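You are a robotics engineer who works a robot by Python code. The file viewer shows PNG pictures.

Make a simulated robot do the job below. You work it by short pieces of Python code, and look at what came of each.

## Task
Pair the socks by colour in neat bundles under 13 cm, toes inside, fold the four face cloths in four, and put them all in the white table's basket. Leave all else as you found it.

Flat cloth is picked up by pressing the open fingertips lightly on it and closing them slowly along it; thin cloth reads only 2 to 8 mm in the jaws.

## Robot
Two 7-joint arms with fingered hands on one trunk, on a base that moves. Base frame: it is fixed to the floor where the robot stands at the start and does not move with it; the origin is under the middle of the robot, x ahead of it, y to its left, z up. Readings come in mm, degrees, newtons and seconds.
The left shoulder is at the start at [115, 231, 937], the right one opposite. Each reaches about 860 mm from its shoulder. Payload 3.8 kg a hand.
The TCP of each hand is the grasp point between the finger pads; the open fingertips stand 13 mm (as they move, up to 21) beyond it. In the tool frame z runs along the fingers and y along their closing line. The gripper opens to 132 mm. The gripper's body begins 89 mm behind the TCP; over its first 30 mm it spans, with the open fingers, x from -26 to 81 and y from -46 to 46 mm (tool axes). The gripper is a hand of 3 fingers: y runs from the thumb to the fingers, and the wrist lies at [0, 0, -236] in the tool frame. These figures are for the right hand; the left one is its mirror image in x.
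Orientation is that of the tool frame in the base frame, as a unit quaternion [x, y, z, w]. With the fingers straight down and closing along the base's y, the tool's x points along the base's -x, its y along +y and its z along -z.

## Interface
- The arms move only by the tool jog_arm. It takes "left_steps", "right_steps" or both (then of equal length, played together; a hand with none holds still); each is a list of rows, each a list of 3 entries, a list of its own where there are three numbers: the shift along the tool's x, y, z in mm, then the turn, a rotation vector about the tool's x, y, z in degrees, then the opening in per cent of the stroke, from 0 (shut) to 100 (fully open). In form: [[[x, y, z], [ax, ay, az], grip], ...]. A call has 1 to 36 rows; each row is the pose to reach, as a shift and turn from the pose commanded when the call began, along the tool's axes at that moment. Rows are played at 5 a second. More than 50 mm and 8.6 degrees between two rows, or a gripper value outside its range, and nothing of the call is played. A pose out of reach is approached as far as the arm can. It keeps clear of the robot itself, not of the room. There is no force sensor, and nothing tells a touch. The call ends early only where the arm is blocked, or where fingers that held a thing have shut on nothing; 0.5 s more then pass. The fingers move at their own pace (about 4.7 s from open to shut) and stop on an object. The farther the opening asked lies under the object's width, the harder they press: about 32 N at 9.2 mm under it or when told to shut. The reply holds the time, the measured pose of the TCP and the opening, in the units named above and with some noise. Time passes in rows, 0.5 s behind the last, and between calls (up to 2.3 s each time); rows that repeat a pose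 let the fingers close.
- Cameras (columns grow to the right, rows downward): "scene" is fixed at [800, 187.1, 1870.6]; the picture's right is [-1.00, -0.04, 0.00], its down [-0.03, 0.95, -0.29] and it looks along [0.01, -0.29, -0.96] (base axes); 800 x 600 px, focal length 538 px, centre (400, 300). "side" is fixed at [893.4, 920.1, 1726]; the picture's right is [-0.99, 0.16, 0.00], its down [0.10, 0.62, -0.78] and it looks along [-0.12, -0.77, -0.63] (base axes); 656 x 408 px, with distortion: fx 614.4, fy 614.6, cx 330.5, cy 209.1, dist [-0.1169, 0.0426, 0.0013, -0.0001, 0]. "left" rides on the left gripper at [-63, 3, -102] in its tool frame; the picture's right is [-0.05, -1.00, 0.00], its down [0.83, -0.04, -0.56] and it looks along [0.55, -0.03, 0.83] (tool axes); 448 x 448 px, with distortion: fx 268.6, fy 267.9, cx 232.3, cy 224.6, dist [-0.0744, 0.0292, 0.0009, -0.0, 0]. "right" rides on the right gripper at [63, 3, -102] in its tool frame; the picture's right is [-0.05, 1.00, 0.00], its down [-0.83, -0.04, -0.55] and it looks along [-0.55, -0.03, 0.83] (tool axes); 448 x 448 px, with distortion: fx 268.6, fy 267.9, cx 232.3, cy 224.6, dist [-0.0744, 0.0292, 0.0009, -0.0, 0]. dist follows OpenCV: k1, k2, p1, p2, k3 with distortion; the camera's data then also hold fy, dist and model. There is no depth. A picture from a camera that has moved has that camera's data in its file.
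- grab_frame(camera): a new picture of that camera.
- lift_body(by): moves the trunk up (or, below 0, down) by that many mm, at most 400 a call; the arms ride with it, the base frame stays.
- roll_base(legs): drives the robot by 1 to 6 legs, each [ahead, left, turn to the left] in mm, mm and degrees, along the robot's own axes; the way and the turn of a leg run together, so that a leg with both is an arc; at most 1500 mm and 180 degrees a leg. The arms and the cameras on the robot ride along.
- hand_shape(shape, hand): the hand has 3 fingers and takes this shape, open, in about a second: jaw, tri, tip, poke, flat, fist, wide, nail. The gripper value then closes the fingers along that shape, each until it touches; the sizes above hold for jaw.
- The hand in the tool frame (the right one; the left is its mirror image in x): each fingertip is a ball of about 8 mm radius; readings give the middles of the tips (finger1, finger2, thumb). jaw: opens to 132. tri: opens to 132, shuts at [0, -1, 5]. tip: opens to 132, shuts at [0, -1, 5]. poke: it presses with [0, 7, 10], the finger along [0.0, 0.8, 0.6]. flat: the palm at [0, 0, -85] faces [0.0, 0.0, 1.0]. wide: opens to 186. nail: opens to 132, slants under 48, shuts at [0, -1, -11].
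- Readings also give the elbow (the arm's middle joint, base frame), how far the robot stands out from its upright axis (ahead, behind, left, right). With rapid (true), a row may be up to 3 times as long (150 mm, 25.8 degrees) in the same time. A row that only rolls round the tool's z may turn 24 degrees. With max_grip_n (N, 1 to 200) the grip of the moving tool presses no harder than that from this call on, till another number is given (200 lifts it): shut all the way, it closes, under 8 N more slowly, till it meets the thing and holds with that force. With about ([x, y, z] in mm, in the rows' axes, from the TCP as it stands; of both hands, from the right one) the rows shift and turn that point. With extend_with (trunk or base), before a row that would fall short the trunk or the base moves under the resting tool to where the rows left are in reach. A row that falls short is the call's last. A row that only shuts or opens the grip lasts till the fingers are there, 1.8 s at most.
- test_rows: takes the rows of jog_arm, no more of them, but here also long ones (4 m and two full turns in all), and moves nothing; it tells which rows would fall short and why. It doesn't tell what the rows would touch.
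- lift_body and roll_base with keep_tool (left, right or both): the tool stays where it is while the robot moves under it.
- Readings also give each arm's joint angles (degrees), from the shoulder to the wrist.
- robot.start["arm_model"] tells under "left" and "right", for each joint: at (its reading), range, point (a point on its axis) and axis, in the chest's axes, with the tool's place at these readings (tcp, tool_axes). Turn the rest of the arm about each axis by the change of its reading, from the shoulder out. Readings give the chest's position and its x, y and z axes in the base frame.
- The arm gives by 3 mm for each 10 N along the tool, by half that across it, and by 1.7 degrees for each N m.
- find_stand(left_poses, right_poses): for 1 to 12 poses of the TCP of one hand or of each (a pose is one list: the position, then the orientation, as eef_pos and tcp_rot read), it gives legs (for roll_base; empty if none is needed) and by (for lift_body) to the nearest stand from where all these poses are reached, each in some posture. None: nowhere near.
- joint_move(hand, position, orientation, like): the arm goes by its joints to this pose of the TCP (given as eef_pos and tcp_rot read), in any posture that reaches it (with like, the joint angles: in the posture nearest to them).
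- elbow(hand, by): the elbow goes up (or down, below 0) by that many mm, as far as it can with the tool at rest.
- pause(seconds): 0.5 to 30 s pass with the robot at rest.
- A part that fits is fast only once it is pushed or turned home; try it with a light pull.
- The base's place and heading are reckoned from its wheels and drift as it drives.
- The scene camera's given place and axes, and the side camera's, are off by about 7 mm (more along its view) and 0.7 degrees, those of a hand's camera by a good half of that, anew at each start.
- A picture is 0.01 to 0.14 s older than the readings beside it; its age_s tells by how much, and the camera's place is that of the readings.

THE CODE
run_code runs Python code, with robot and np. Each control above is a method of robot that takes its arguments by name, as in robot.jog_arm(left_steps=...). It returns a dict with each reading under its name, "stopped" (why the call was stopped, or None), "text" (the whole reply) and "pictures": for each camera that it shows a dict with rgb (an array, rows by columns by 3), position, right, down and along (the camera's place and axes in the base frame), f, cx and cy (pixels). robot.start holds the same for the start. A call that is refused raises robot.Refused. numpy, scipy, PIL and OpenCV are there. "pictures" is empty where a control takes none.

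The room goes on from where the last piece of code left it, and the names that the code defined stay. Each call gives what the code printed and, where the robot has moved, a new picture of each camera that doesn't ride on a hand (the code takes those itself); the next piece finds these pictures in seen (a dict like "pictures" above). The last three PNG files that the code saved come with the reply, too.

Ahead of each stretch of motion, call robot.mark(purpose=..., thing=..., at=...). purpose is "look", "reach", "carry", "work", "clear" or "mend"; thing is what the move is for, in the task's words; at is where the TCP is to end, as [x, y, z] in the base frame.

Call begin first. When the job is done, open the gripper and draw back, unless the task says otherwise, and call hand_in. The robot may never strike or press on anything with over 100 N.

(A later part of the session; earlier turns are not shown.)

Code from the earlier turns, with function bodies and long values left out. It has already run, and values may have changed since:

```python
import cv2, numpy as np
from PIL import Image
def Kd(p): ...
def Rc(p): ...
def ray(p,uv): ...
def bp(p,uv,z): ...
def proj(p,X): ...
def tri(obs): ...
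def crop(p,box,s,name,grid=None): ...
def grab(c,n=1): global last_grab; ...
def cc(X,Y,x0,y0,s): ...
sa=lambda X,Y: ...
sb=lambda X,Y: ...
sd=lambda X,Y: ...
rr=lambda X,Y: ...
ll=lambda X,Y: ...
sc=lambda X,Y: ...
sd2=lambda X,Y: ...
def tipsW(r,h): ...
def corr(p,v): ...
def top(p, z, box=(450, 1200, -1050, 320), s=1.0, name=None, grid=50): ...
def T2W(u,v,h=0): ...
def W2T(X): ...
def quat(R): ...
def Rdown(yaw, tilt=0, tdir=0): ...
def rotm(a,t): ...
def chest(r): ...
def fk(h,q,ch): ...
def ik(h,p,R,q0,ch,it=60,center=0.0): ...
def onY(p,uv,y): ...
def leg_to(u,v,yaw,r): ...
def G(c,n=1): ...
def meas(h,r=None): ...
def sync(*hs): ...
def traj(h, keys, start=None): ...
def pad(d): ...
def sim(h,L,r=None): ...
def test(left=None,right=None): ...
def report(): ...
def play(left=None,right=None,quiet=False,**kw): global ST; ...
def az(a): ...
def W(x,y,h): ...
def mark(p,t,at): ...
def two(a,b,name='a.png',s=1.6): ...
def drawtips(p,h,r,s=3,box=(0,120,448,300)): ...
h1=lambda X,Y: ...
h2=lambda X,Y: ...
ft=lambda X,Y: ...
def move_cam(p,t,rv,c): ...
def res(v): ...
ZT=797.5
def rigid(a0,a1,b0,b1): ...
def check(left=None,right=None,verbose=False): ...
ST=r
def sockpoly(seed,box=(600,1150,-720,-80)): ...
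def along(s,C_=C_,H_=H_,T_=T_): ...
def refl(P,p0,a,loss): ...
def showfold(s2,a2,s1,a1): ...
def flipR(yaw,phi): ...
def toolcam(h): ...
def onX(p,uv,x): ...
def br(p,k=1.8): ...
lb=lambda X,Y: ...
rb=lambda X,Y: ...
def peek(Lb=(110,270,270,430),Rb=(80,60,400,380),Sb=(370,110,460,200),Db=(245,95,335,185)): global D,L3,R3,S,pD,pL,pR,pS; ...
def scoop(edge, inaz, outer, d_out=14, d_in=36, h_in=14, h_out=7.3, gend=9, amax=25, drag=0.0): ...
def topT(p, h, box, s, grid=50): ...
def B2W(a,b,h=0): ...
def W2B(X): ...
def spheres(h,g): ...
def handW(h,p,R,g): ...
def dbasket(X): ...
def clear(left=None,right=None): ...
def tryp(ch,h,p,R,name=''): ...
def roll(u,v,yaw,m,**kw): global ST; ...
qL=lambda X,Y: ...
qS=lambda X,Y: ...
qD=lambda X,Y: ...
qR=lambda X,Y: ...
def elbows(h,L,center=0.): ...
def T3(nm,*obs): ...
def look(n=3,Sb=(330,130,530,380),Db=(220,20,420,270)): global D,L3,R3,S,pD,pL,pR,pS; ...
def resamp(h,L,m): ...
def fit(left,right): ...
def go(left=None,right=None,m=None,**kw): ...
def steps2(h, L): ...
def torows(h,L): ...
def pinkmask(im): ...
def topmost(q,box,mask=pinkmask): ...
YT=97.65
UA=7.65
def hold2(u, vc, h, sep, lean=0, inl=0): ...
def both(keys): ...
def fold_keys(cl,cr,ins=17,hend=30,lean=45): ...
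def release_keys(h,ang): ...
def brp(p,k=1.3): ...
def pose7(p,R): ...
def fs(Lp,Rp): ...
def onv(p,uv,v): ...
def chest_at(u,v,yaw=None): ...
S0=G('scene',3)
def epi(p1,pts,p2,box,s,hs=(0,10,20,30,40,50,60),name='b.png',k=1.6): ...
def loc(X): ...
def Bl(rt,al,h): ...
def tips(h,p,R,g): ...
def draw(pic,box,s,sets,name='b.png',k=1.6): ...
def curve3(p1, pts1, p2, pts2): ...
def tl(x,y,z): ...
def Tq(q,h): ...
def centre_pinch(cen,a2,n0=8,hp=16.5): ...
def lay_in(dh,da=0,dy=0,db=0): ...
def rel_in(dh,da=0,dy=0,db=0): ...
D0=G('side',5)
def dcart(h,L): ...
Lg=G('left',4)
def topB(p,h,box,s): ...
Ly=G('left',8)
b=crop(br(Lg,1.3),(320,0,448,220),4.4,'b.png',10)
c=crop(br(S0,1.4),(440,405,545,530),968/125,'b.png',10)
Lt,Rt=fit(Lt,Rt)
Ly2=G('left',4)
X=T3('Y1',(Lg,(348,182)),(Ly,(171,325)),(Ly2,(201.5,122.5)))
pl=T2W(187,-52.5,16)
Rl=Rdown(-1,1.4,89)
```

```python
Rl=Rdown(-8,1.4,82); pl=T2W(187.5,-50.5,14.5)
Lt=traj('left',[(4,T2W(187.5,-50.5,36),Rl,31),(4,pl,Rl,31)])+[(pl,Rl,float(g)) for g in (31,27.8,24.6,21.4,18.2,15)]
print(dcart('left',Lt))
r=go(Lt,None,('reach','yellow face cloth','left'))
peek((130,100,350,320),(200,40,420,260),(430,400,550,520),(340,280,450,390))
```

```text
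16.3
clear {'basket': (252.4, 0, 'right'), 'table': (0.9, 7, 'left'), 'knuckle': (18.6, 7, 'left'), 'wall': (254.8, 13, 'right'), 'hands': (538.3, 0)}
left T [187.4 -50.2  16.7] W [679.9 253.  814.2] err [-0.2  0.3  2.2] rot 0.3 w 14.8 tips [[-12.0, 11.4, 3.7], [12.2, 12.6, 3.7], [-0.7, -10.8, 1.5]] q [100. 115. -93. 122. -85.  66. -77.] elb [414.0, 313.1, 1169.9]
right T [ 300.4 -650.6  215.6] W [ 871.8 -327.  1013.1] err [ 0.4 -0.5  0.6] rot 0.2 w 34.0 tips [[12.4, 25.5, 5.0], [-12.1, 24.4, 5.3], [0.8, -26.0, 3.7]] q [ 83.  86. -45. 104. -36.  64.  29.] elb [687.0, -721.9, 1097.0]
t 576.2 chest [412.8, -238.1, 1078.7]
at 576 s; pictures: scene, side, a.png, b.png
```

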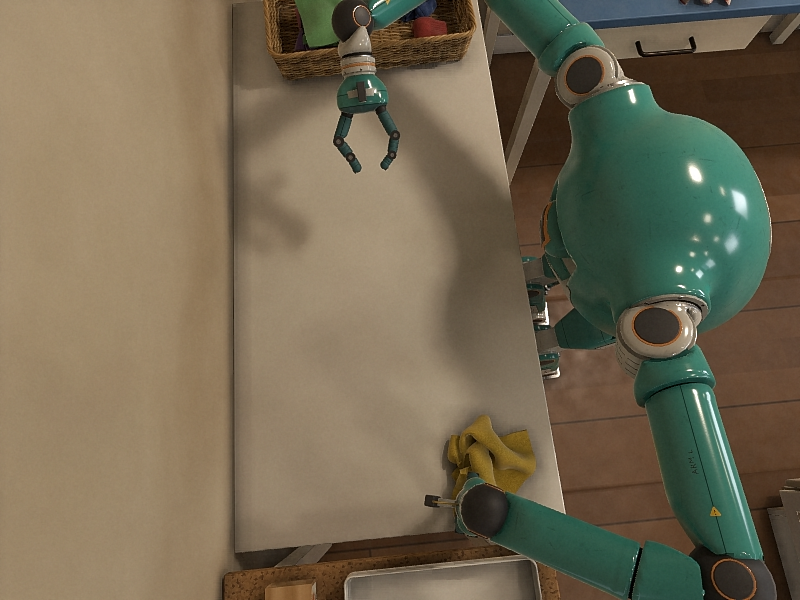

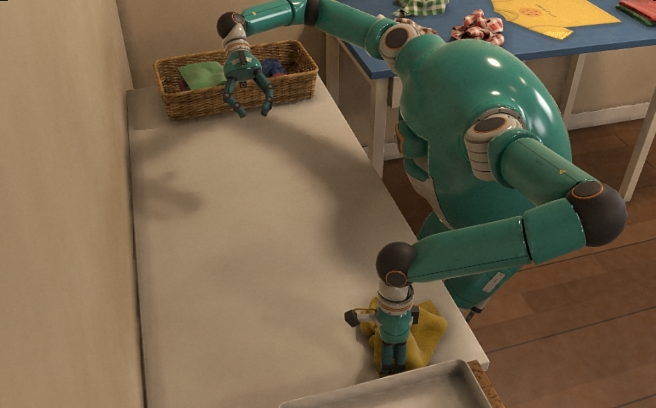

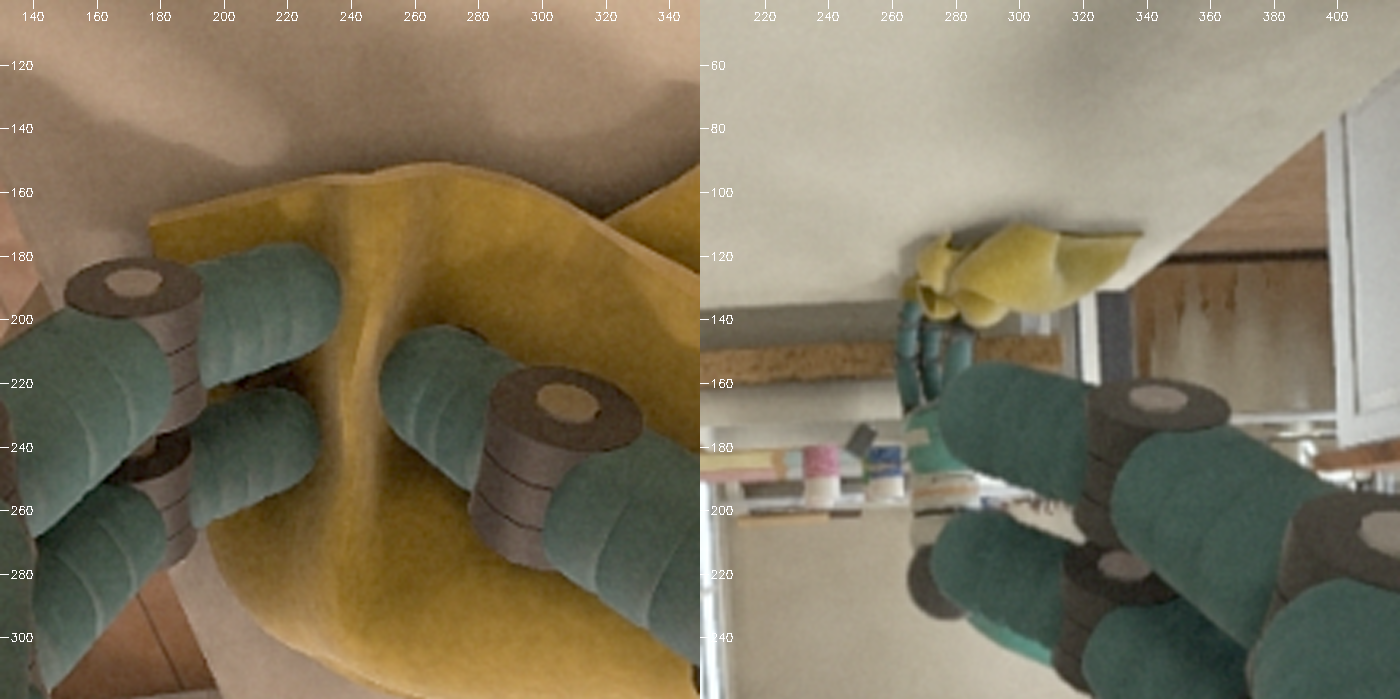

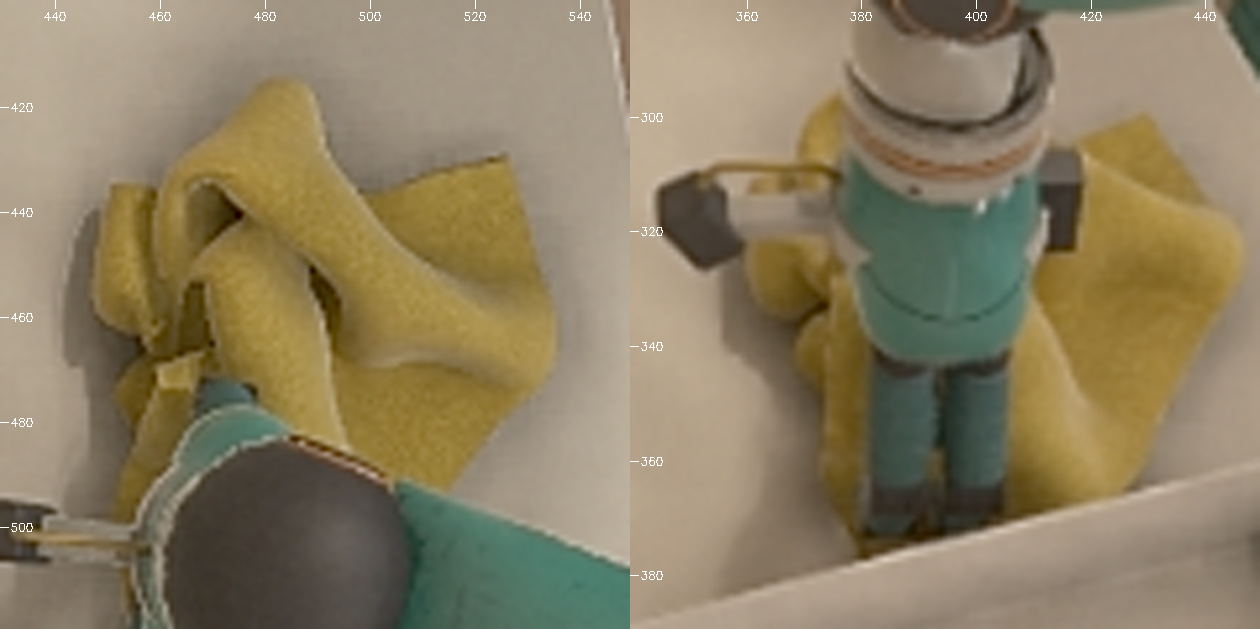

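```python
Lt=[(pl,Rl,float(g)) for g in (11.5,8,4,0,0)]
r=go(Lt,None,('reach','yellow face cloth','left'))
assert ST['left_width']>3
Lt=traj('left',[(3,T2W(192,-60,70),Rdown(-12,2,60),0),(5,T2W(222,-130,220),Rdown(-35,8,20),0),(6,T2W(290,-280,370),Rdown(-62,20,UA),0),(7,T2W(345,-425,420),Rdown(-88,25,UA),0)])
print(dcart('left',Lt)); elbows('left',Lt)
r=go(Lt,None,('carry','yellow face cloth','left'))
look(1,(290,170,430,350),(190,40,330,260))
```

```text
clear {'basket': (252.4, 0, 'right'), 'table': (1.2, 0, 'left'), 'knuckle': (18.8, 0, 'left'), 'wall': (254.8, 4, 'right'), 'hands': (538.7, 0)}
left T [187.4 -49.9  16.5] W [679.9 253.3 814. ] err [-0.2  0.6  2. ] rot 0.3 w 8.4 tips [[-12.2, 6.1, 2.5], [12.5, 9.3, 2.9], [0.3, -6.8, 1.4]] q [100. 115. -93. 122. -85.  66. -77.] elb [414.0, 313.1, 1169.9]
right T [ 300.5 -650.5  215.6] W [ 871.9 -326.9 1013.1] err [ 0.5 -0.4  0.6] rot 0.2 w 34.0 tips [[12.4, 25.5, 5.0], [-12.1, 24.4, 5.3], [0.8, -26.0, 3.7]] q [ 83.  86. -45. 104. -36.  64.  29.] elb [687.0, -721.9, 1097.0]
t 577.6 chest [412.9, -238.0, 1078.7]
29.2
left lowest elbow 0 [-72.5  44.5 374.4] [101. 116. -92. 123. -84.  68. -79.] max err 0.0
clear {'basket': (252.4, 0, 'right'), 'table': (14.7, 0, 'left'), 'knuckle': (32.3, 0, 'left'), 'wall': (245.1, 20, 'left'), 'hands': (277.5, 20)}
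left T [ 344.8 -424.4  420.6] W [ 885.7  -96.9 1218.1] err [-0.3  0.6  0.6] rot 0.3 w 7.6 tips [[-11.8, 8.2, 4.3], [11.9, 7.7, 2.8], [-0.3, -5.8, 0.7]] q [ 148.   53.  -68.   83.  -81.  107. -121.] elb [659.1, 117.8, 1287.1]
right T [ 300.6 -650.1  215.5] W [ 872.  -326.5 1013. ] err [ 0.6 -0.   0.5] rot 0.1 w 34.0 tips [[12.4, 25.5, 5.0], [-12.1, 24.4, 5.3], [0.8, -26.0, 3.7]] q [ 83.  86. -45. 104. -36.  63.  29.] elb [687.0, -721.9, 1098.0]
t 582.4 chest [413.0, -237.7, 1079.2]
at 583 s; pictures: scene, side, a.png, b.png
```

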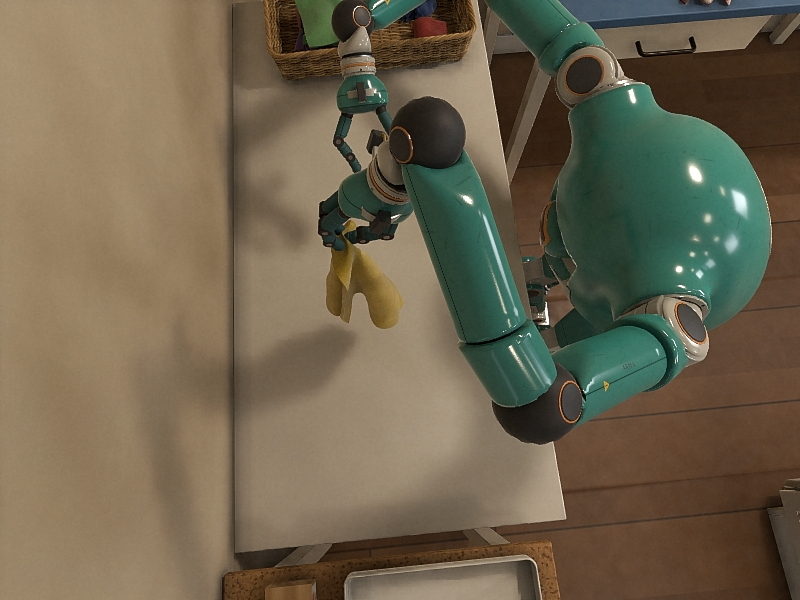

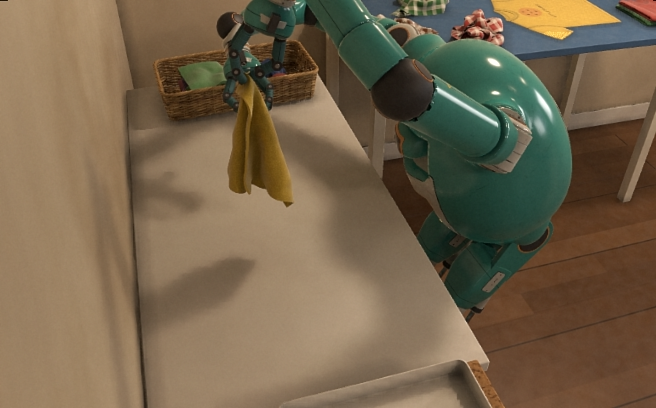

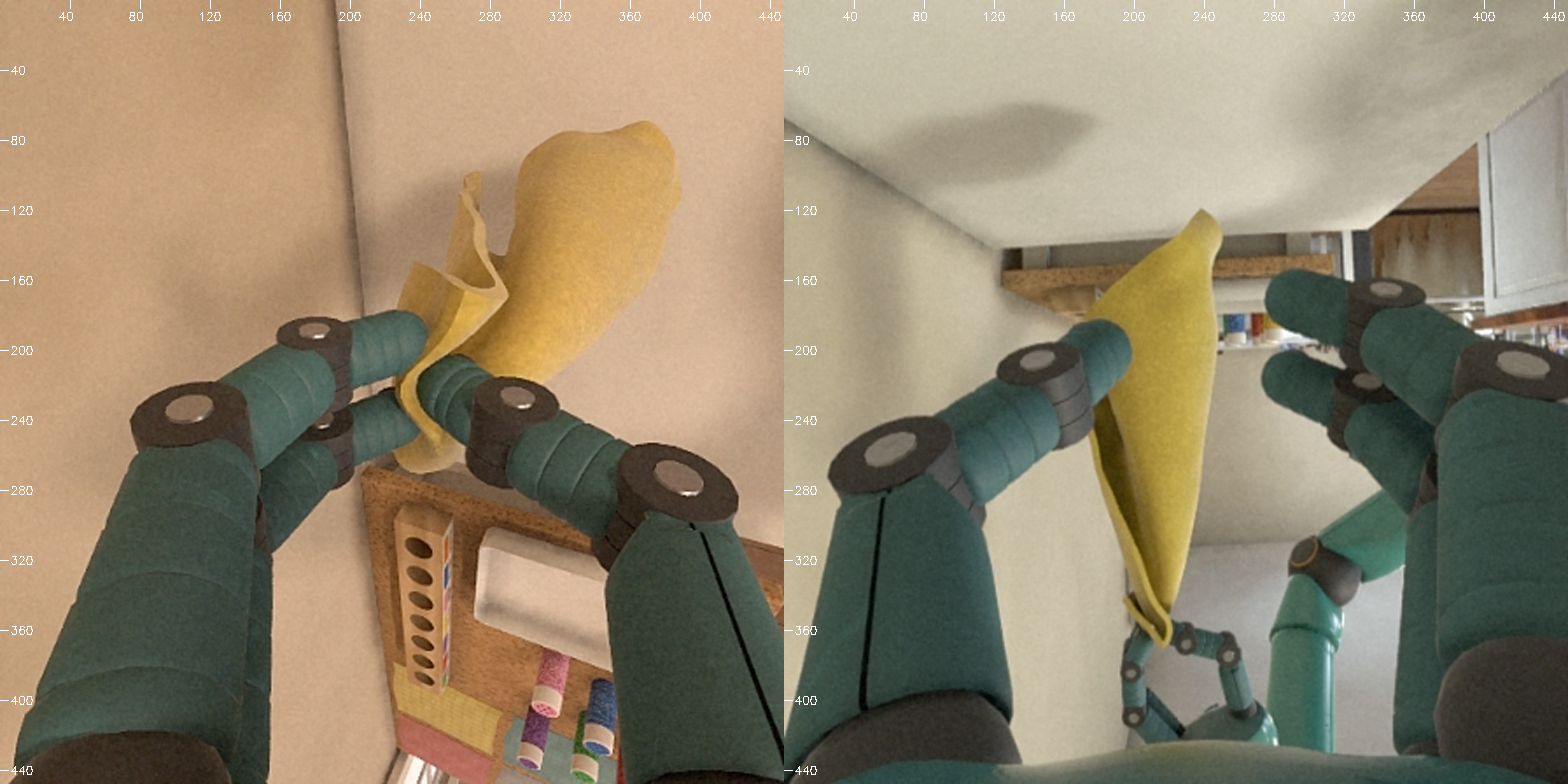

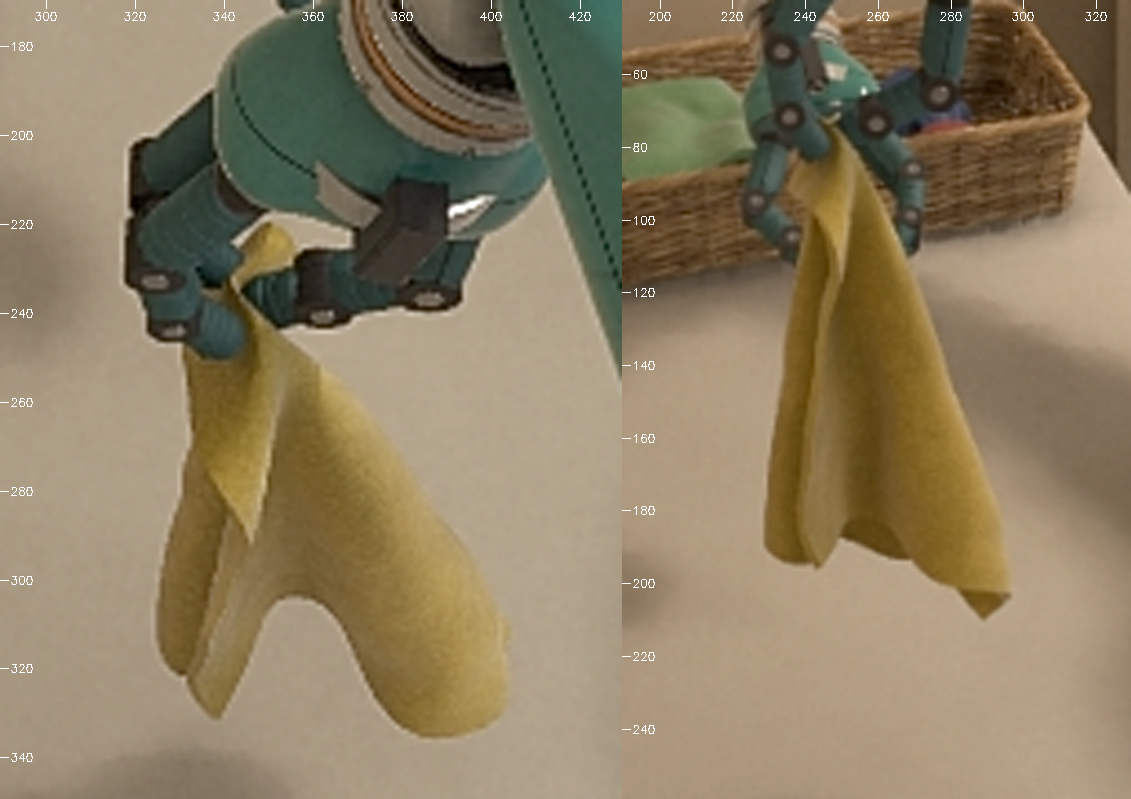

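```python
L3=G('left',1);R3=G('right',1);S=G('scene',1);D=G('side',1)
a=crop(br(S,1.6),(310,215,420,345),7,'b.png',10); b=crop(br(D,1.6),(215,65,315,220),910/155,'b.png',10); Image.fromarray(np.hstack([a[:909],b[:909]])).save('b.png')
a=crop(br(L3,1.3),(200,50,410,290),4,'a.png',20); b=crop(br(R3,1.3),(140,100,290,400),3.2,'a.png',20); Image.fromarray(np.hstack([a[:959],b[:959]])).save('a.png')
```

```text
at 586 s; pictures: b.png, a.png
```

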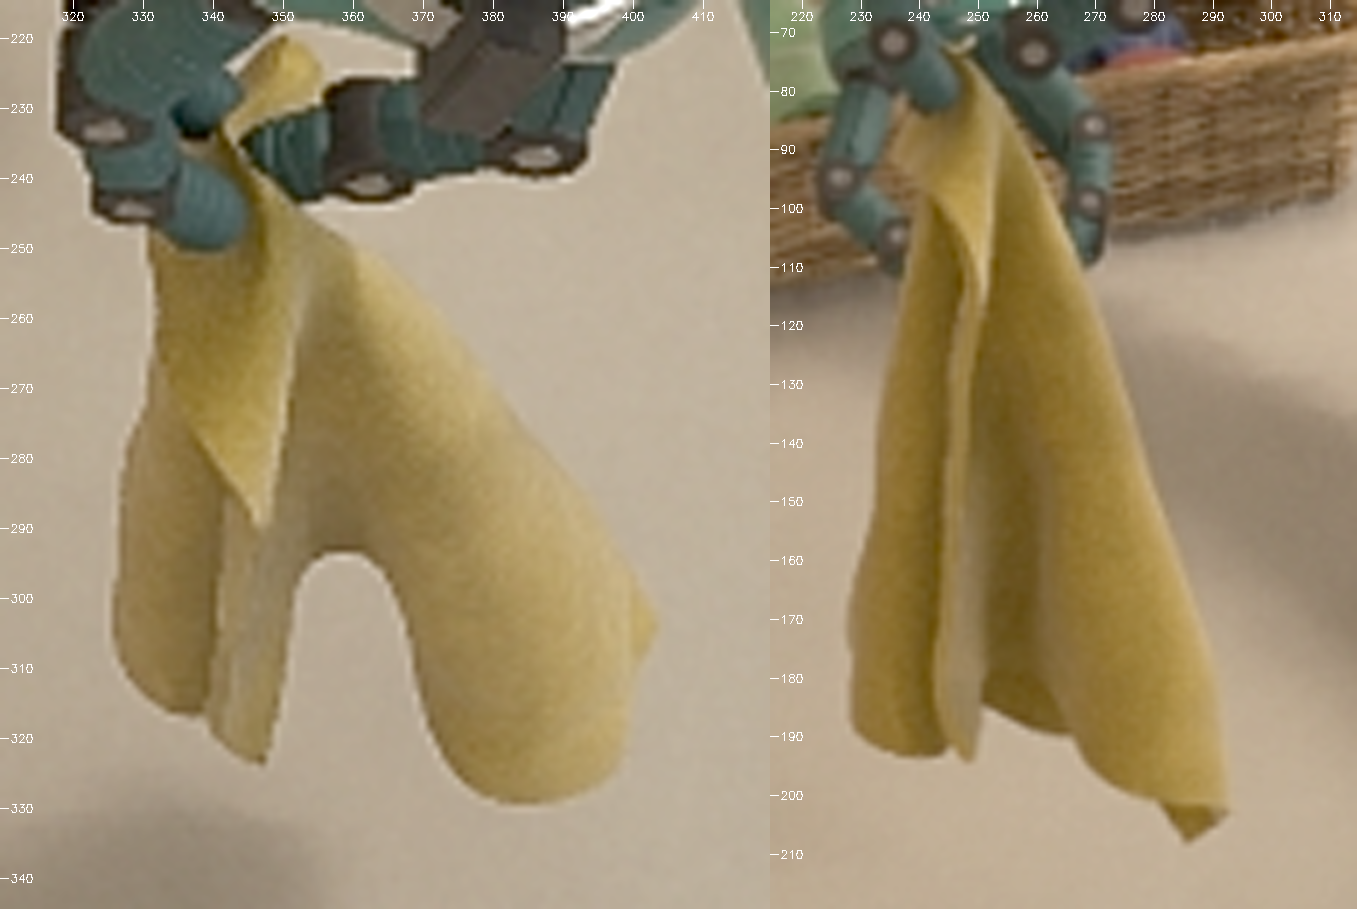

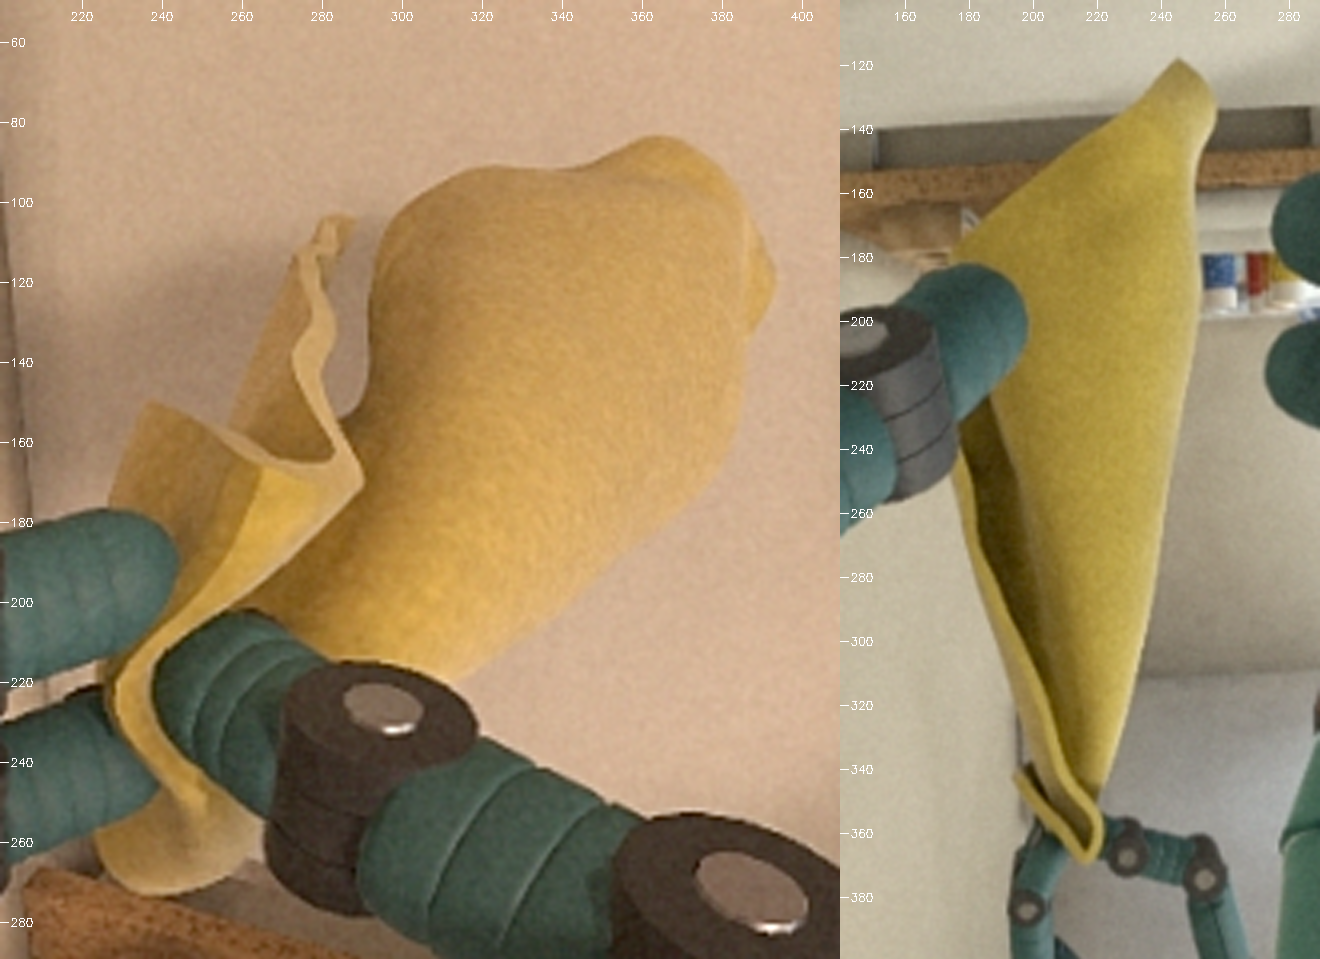

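```python
print(W2T(T3('Y2',(S,(347,324)),(D,(248,194)))),W2T(T3('D',(R3,(245,118)),(D,(286,208)))))
ch=chest(ST)
for ln,td in [(10,UA),(15,UA),(15,-40),(12,-60)]: tryp(ch,'left',T2W(335,-425,400),Rdown(97,ln,td),f'{ln},{td}')
Lt=traj('left',[(11,T2W(340,-425,412),Rdown(5,20,-10),0),(12,T2W(335,-425,400),Rdown(YT,14,-35),0)])
elbows('left',Lt)
r=go(Lt,None,('work','yellow face cloth','left'))
look(1,(290,170,430,350),(190,40,330,260))
```

```text
Y2 [899. -30.] h 203 [1.5, 1.5]
D [ 822. -108.] h 98 [1.8, 1.8]
[ 366.7 -360.1  203.1] [ 279.6 -427.1   97.8]
   10,7.65       left   err    0 q [154.  50. -85.  72. -63. 106.  57.] elbow h 511
   15,7.65       left   err    0 q [154.  53. -82.  78. -67. 104.  60.] elbow h 508
   15,-40        left   err    0 q [149.  57. -78.  77. -61. 100.  58.] elbow h 491
   12,-60        left   err    0 q [150.  54. -81.  70. -56. 103.  55.] elbow h 495
left lowest elbow 0 [ 149.4 -183.   489.6] [ 148.   53.  -69.   82.  -81.  107. -113.] max err 0.0
resampled 23 -> 24
clear {'basket': (252.4, 0, 'right'), 'table': (194.2, 23, 'right'), 'knuckle': (197.3, 23, 'right'), 'wall': (230.9, 12, 'left'), 'hands': (255.2, 23)}
left T [ 334.7 -424.4  400.6] W [ 875.7  -98.3 1198.1] err [-0.4  0.5  0.6] rot 0.4 w 7.2 tips [[-12.0, 7.1, 2.7], [11.9, 7.7, 2.8], [-0.3, -5.8, 0.7]] q [152.  56. -82.  76. -60.  99.  58.] elb [643.0, 128.9, 1298.0]
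right T [ 300.7 -650.2  215.5] W [ 872.1 -326.6 1013. ] err [ 0.7 -0.1  0.5] rot 0.1 w 34.0 tips [[12.4, 25.5, 5.0], [-12.1, 24.4, 5.3], [0.8, -26.0, 3.7]] q [ 83.  86. -44. 104. -36.  64.  29.] elb [687.0, -721.9, 1096.9]
t 593.6 chest [413.5, -237.6, 1077.9]
at 594 s; pictures: scene, side, a.png, b.png
```

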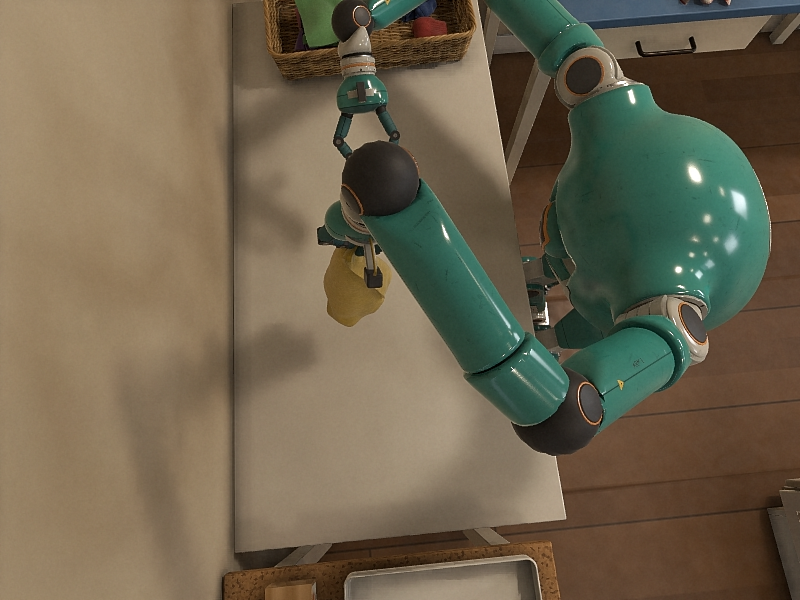

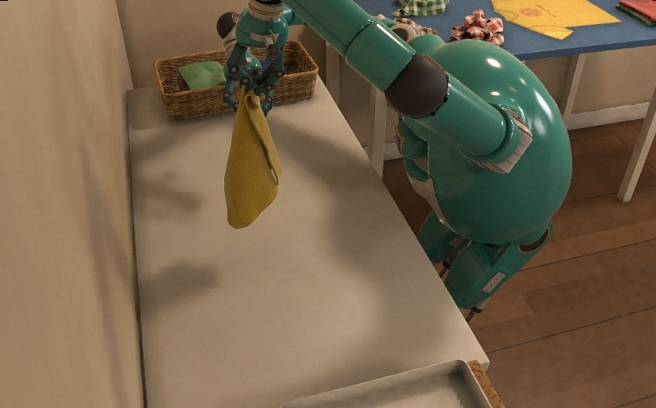

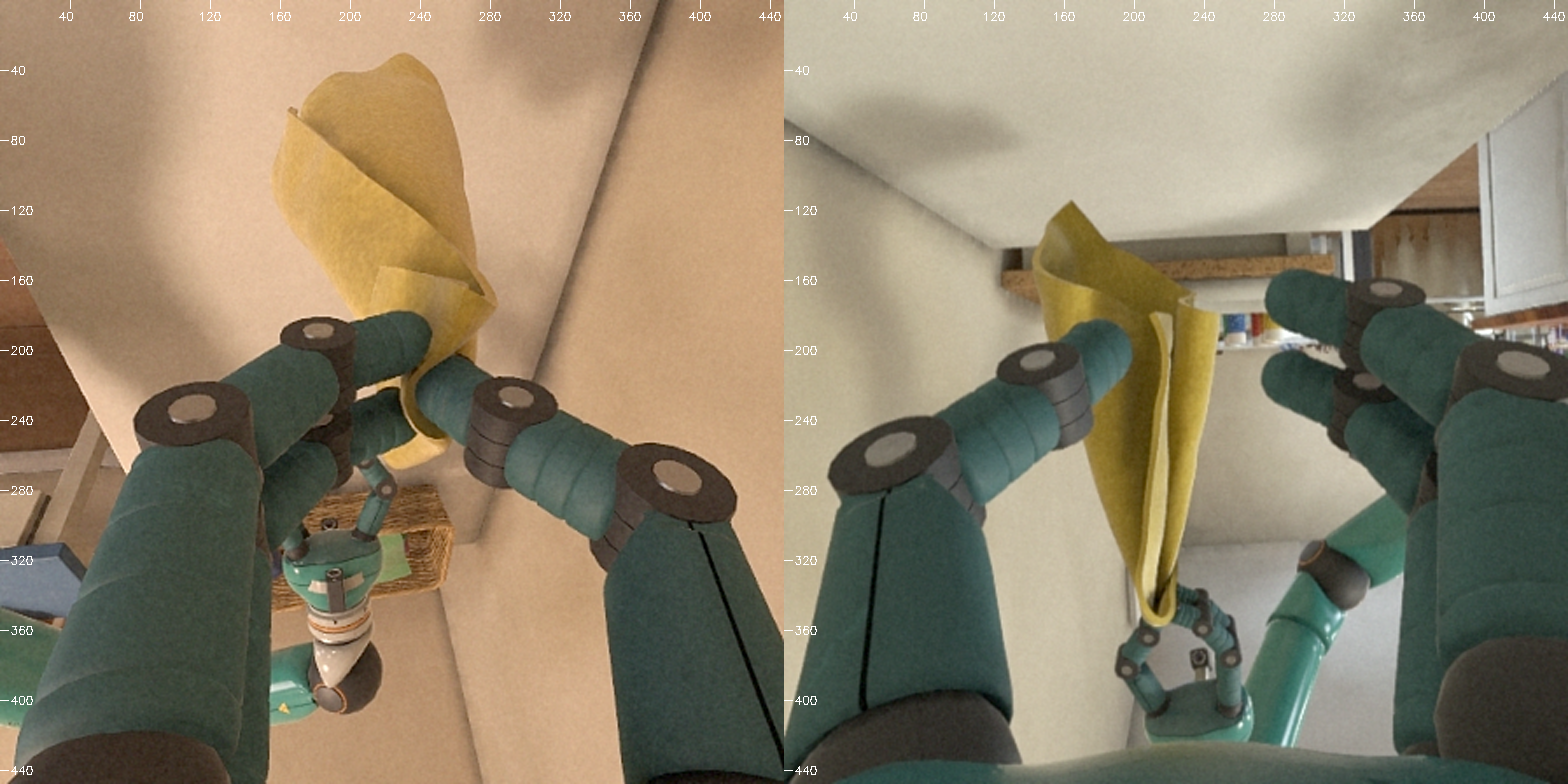

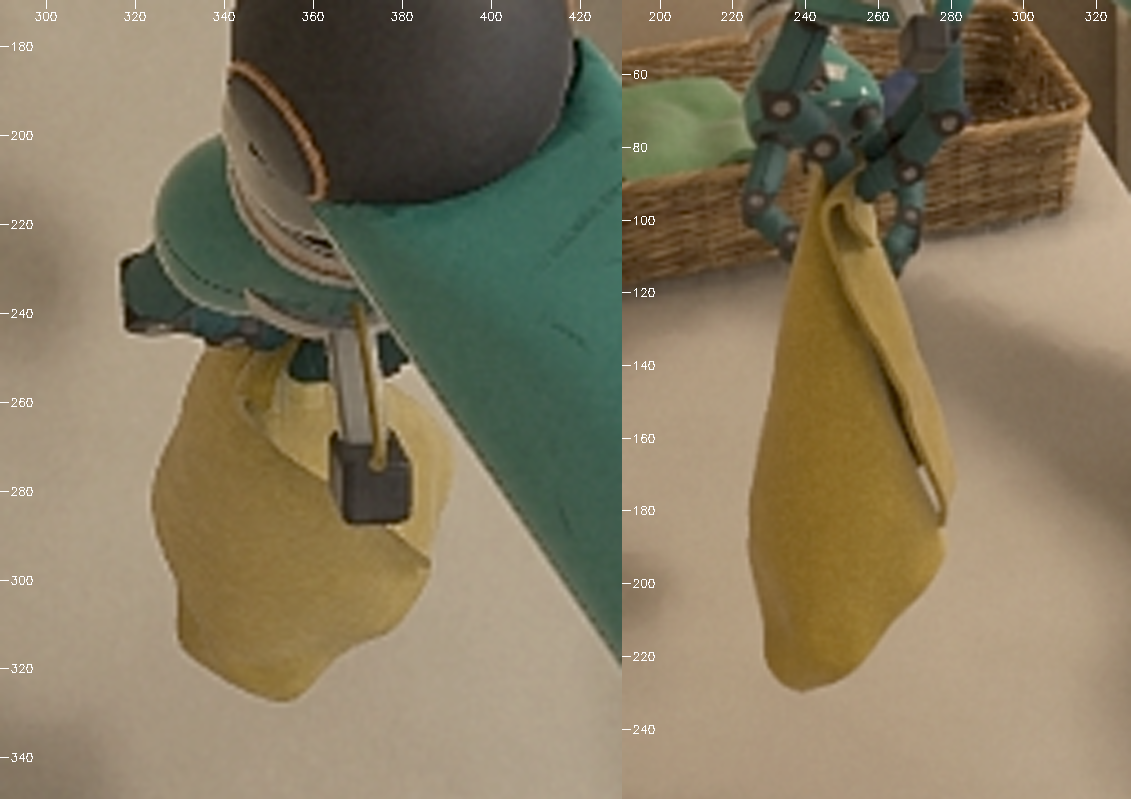

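```python
L3=G('left',1);R3=G('right',1);S=G('scene',1);D=G('side',1)
a=crop(br(L3,1.3),(140,20,310,290),3.55,'a.png',20); b=crop(br(R3,1.3),(130,100,280,400),3.2,'a.png',20); Image.fromarray(np.hstack([a[:957],b[:957]])).save('a.png')
```

```text
at 597 s; pictures: a.png
```

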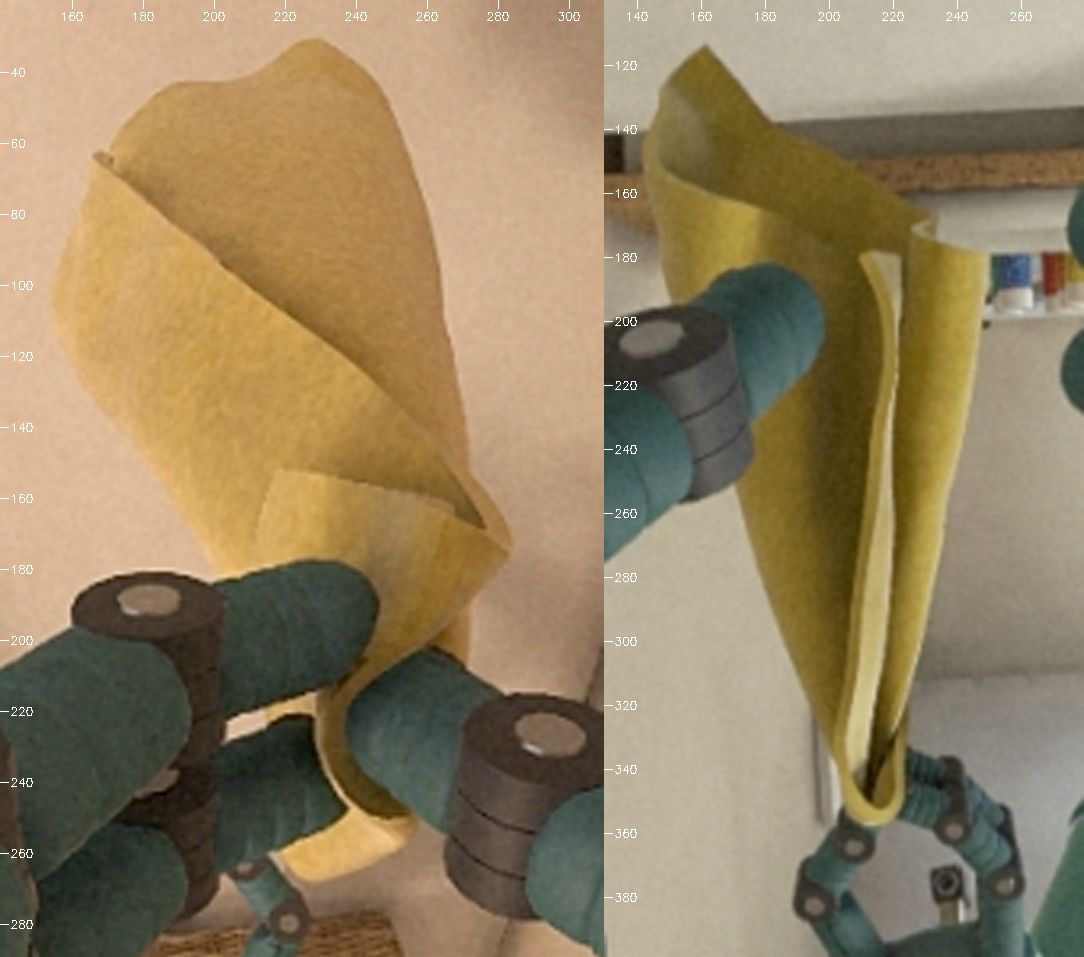

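```python
L3=G('left',1);R3=G('right',1);S=G('scene',1);D=G('side',1)
a=crop(br(L3,1.3),(140,20,310,290),3.55,'a.png',20); b=crop(br(R3,1.3),(130,100,280,400),3.2,'a.png',20); Image.fromarray(np.hstack([a[:957],b[:957]])).save('a.png')
```

```text
at 597 s; pictures: a.png
```

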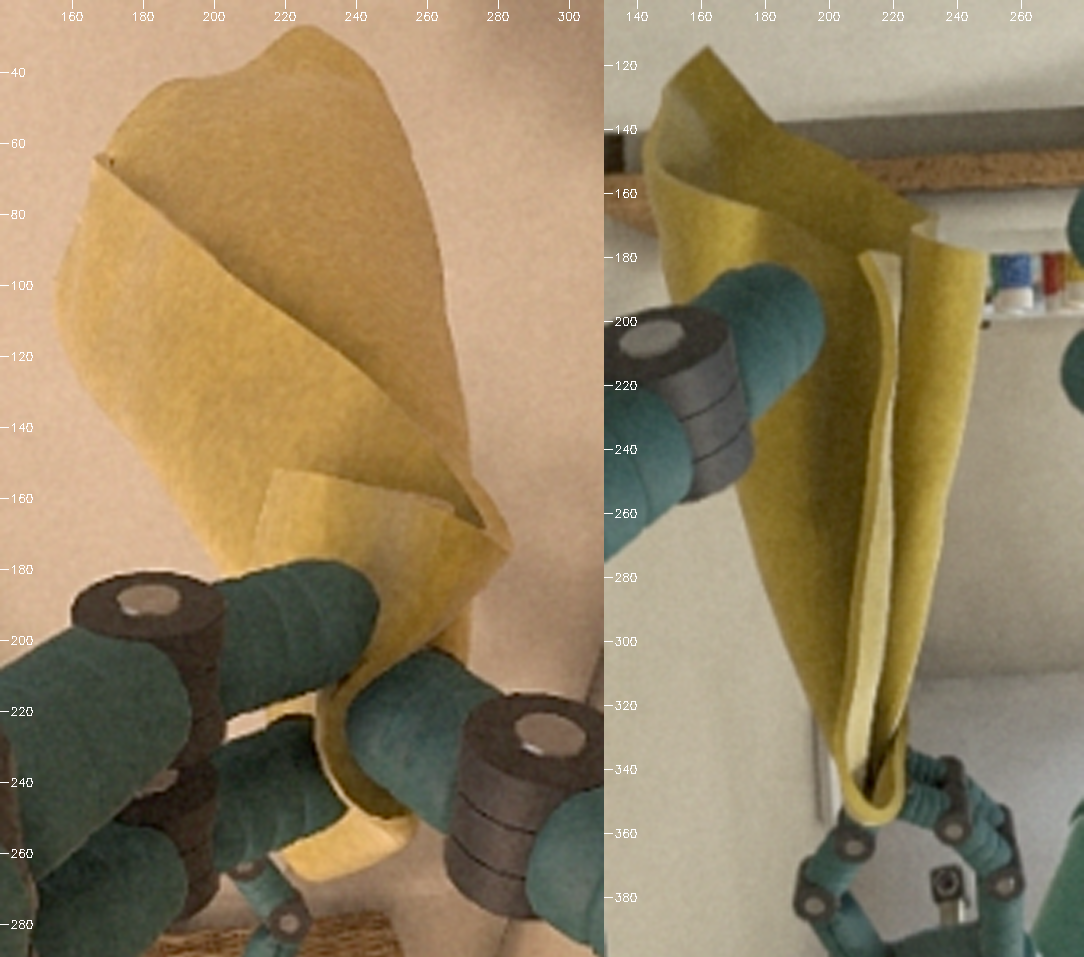

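```python
import inspect
look(3,Sb=(340,150,520,330),Db=(230,40,400,210))
RY0=R3; LY0=L3; SY0=S; DY0=D
print(W2T(np.array(ST['left_eef_pos'])),W2T(np.array(ST['right_eef_pos'])),ST['left_width'],ST['right_width'])
X=T2W(325,-490,183)
for nm,p in (('R',R3),('S',S),('D',D),('L',L3)): print(nm,proj(p,X))
```

```text
[ 334.7 -424.4  400.6] [ 300.7 -650.2  215.5] 7.2 34.0
R [207.6 179.6]
S [365.6 254.6]
D [257.6 162.4]
L [193.4 140. ]
at 597 s; pictures: a.png, b.png
```

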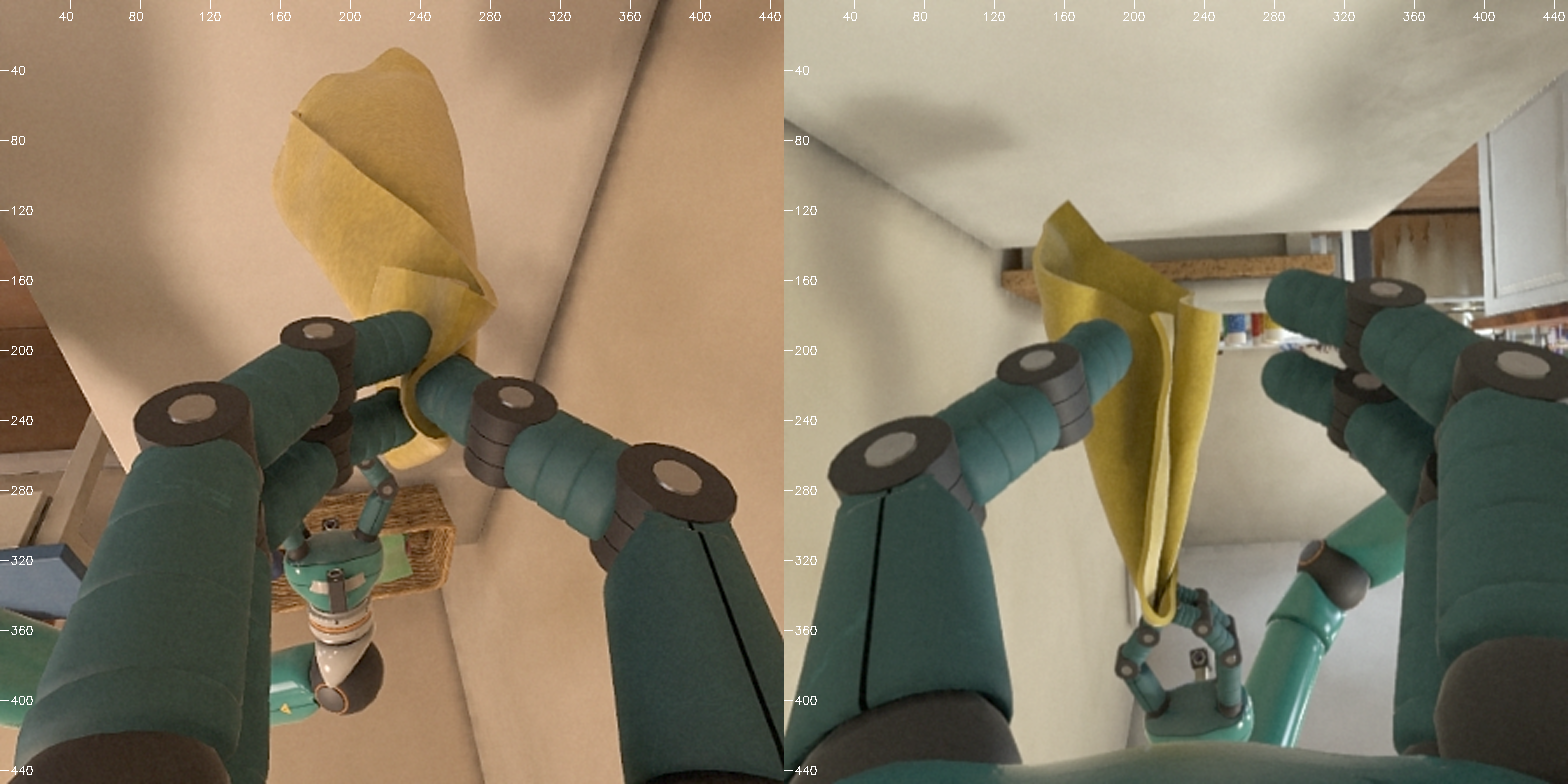

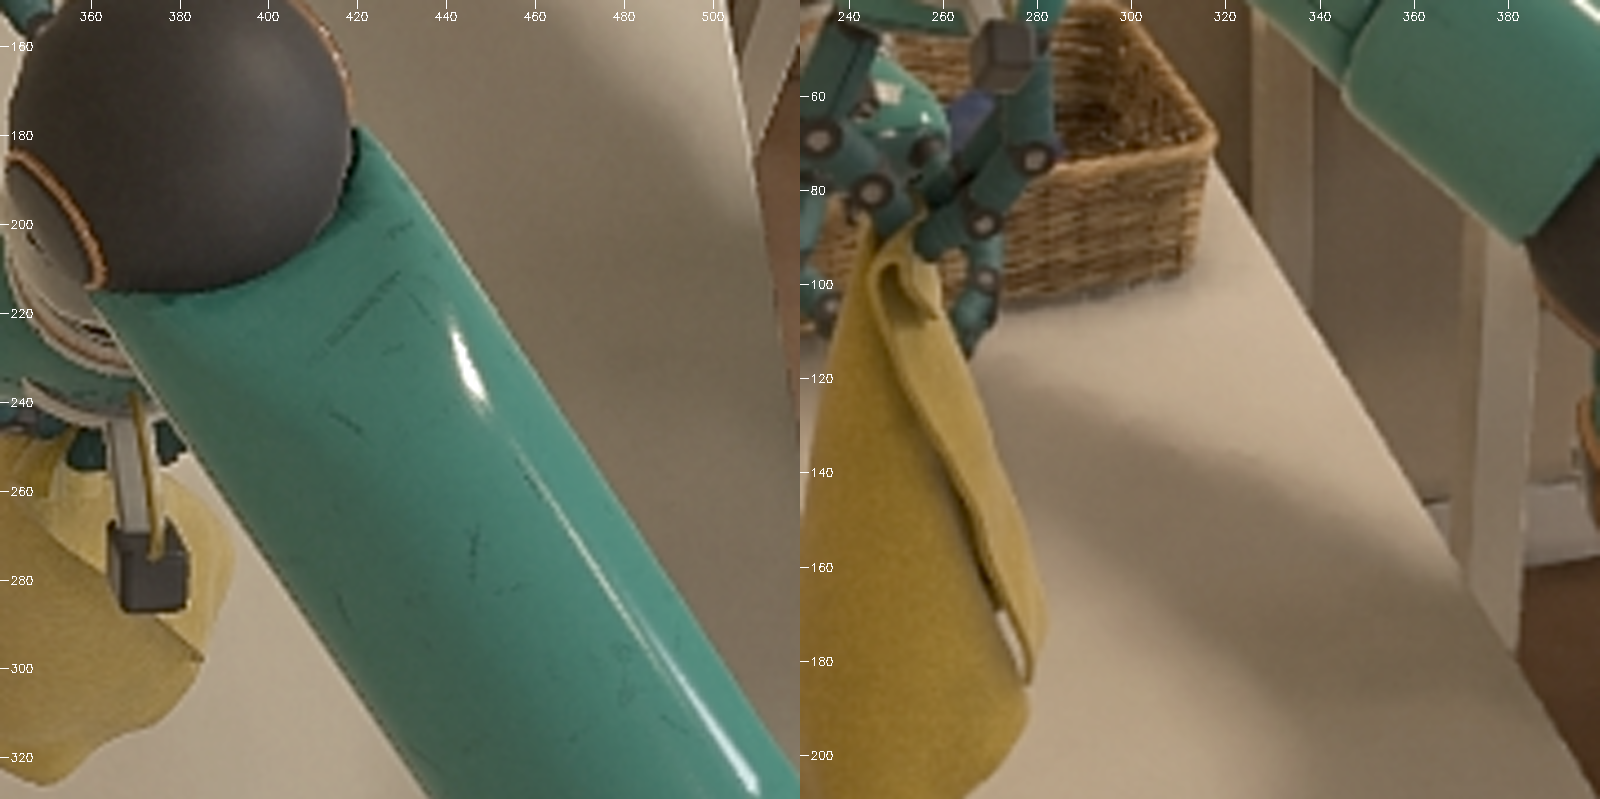

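```python
a=crop(br(R3,1.4),(130,100,270,380),4,'a.png',20)
o=np.array(R3['position']); 
for uv in [(211,179)]:
    d=ray(R3,uv)[0] if np.ndim(ray(R3,uv))>1 else ray(R3,uv)
    for t in (180,200,220,240,260,280):
        X=o+d*t; print(t,W2T(X).round(), np.linalg.norm(X-np.array(ST['left_eef_pos'])).round())
b=crop(br(S,1.5),(300,200,420,340),6,'b.png',10)
c=crop(br(D,1.5),(190,70,310,240),5,'c.png',10)
```

```text
180 [ 315. -592.  196.] 265.0
200 [ 317. -572.  194.] 255.0
220 [ 318. -552.  191.] 246.0
240 [ 319. -533.  188.] 239.0
260 [ 320. -513.  186.] 233.0
280 [ 321. -493.  183.] 229.0
at 597 s; pictures: a.png, b.png, c.png
```

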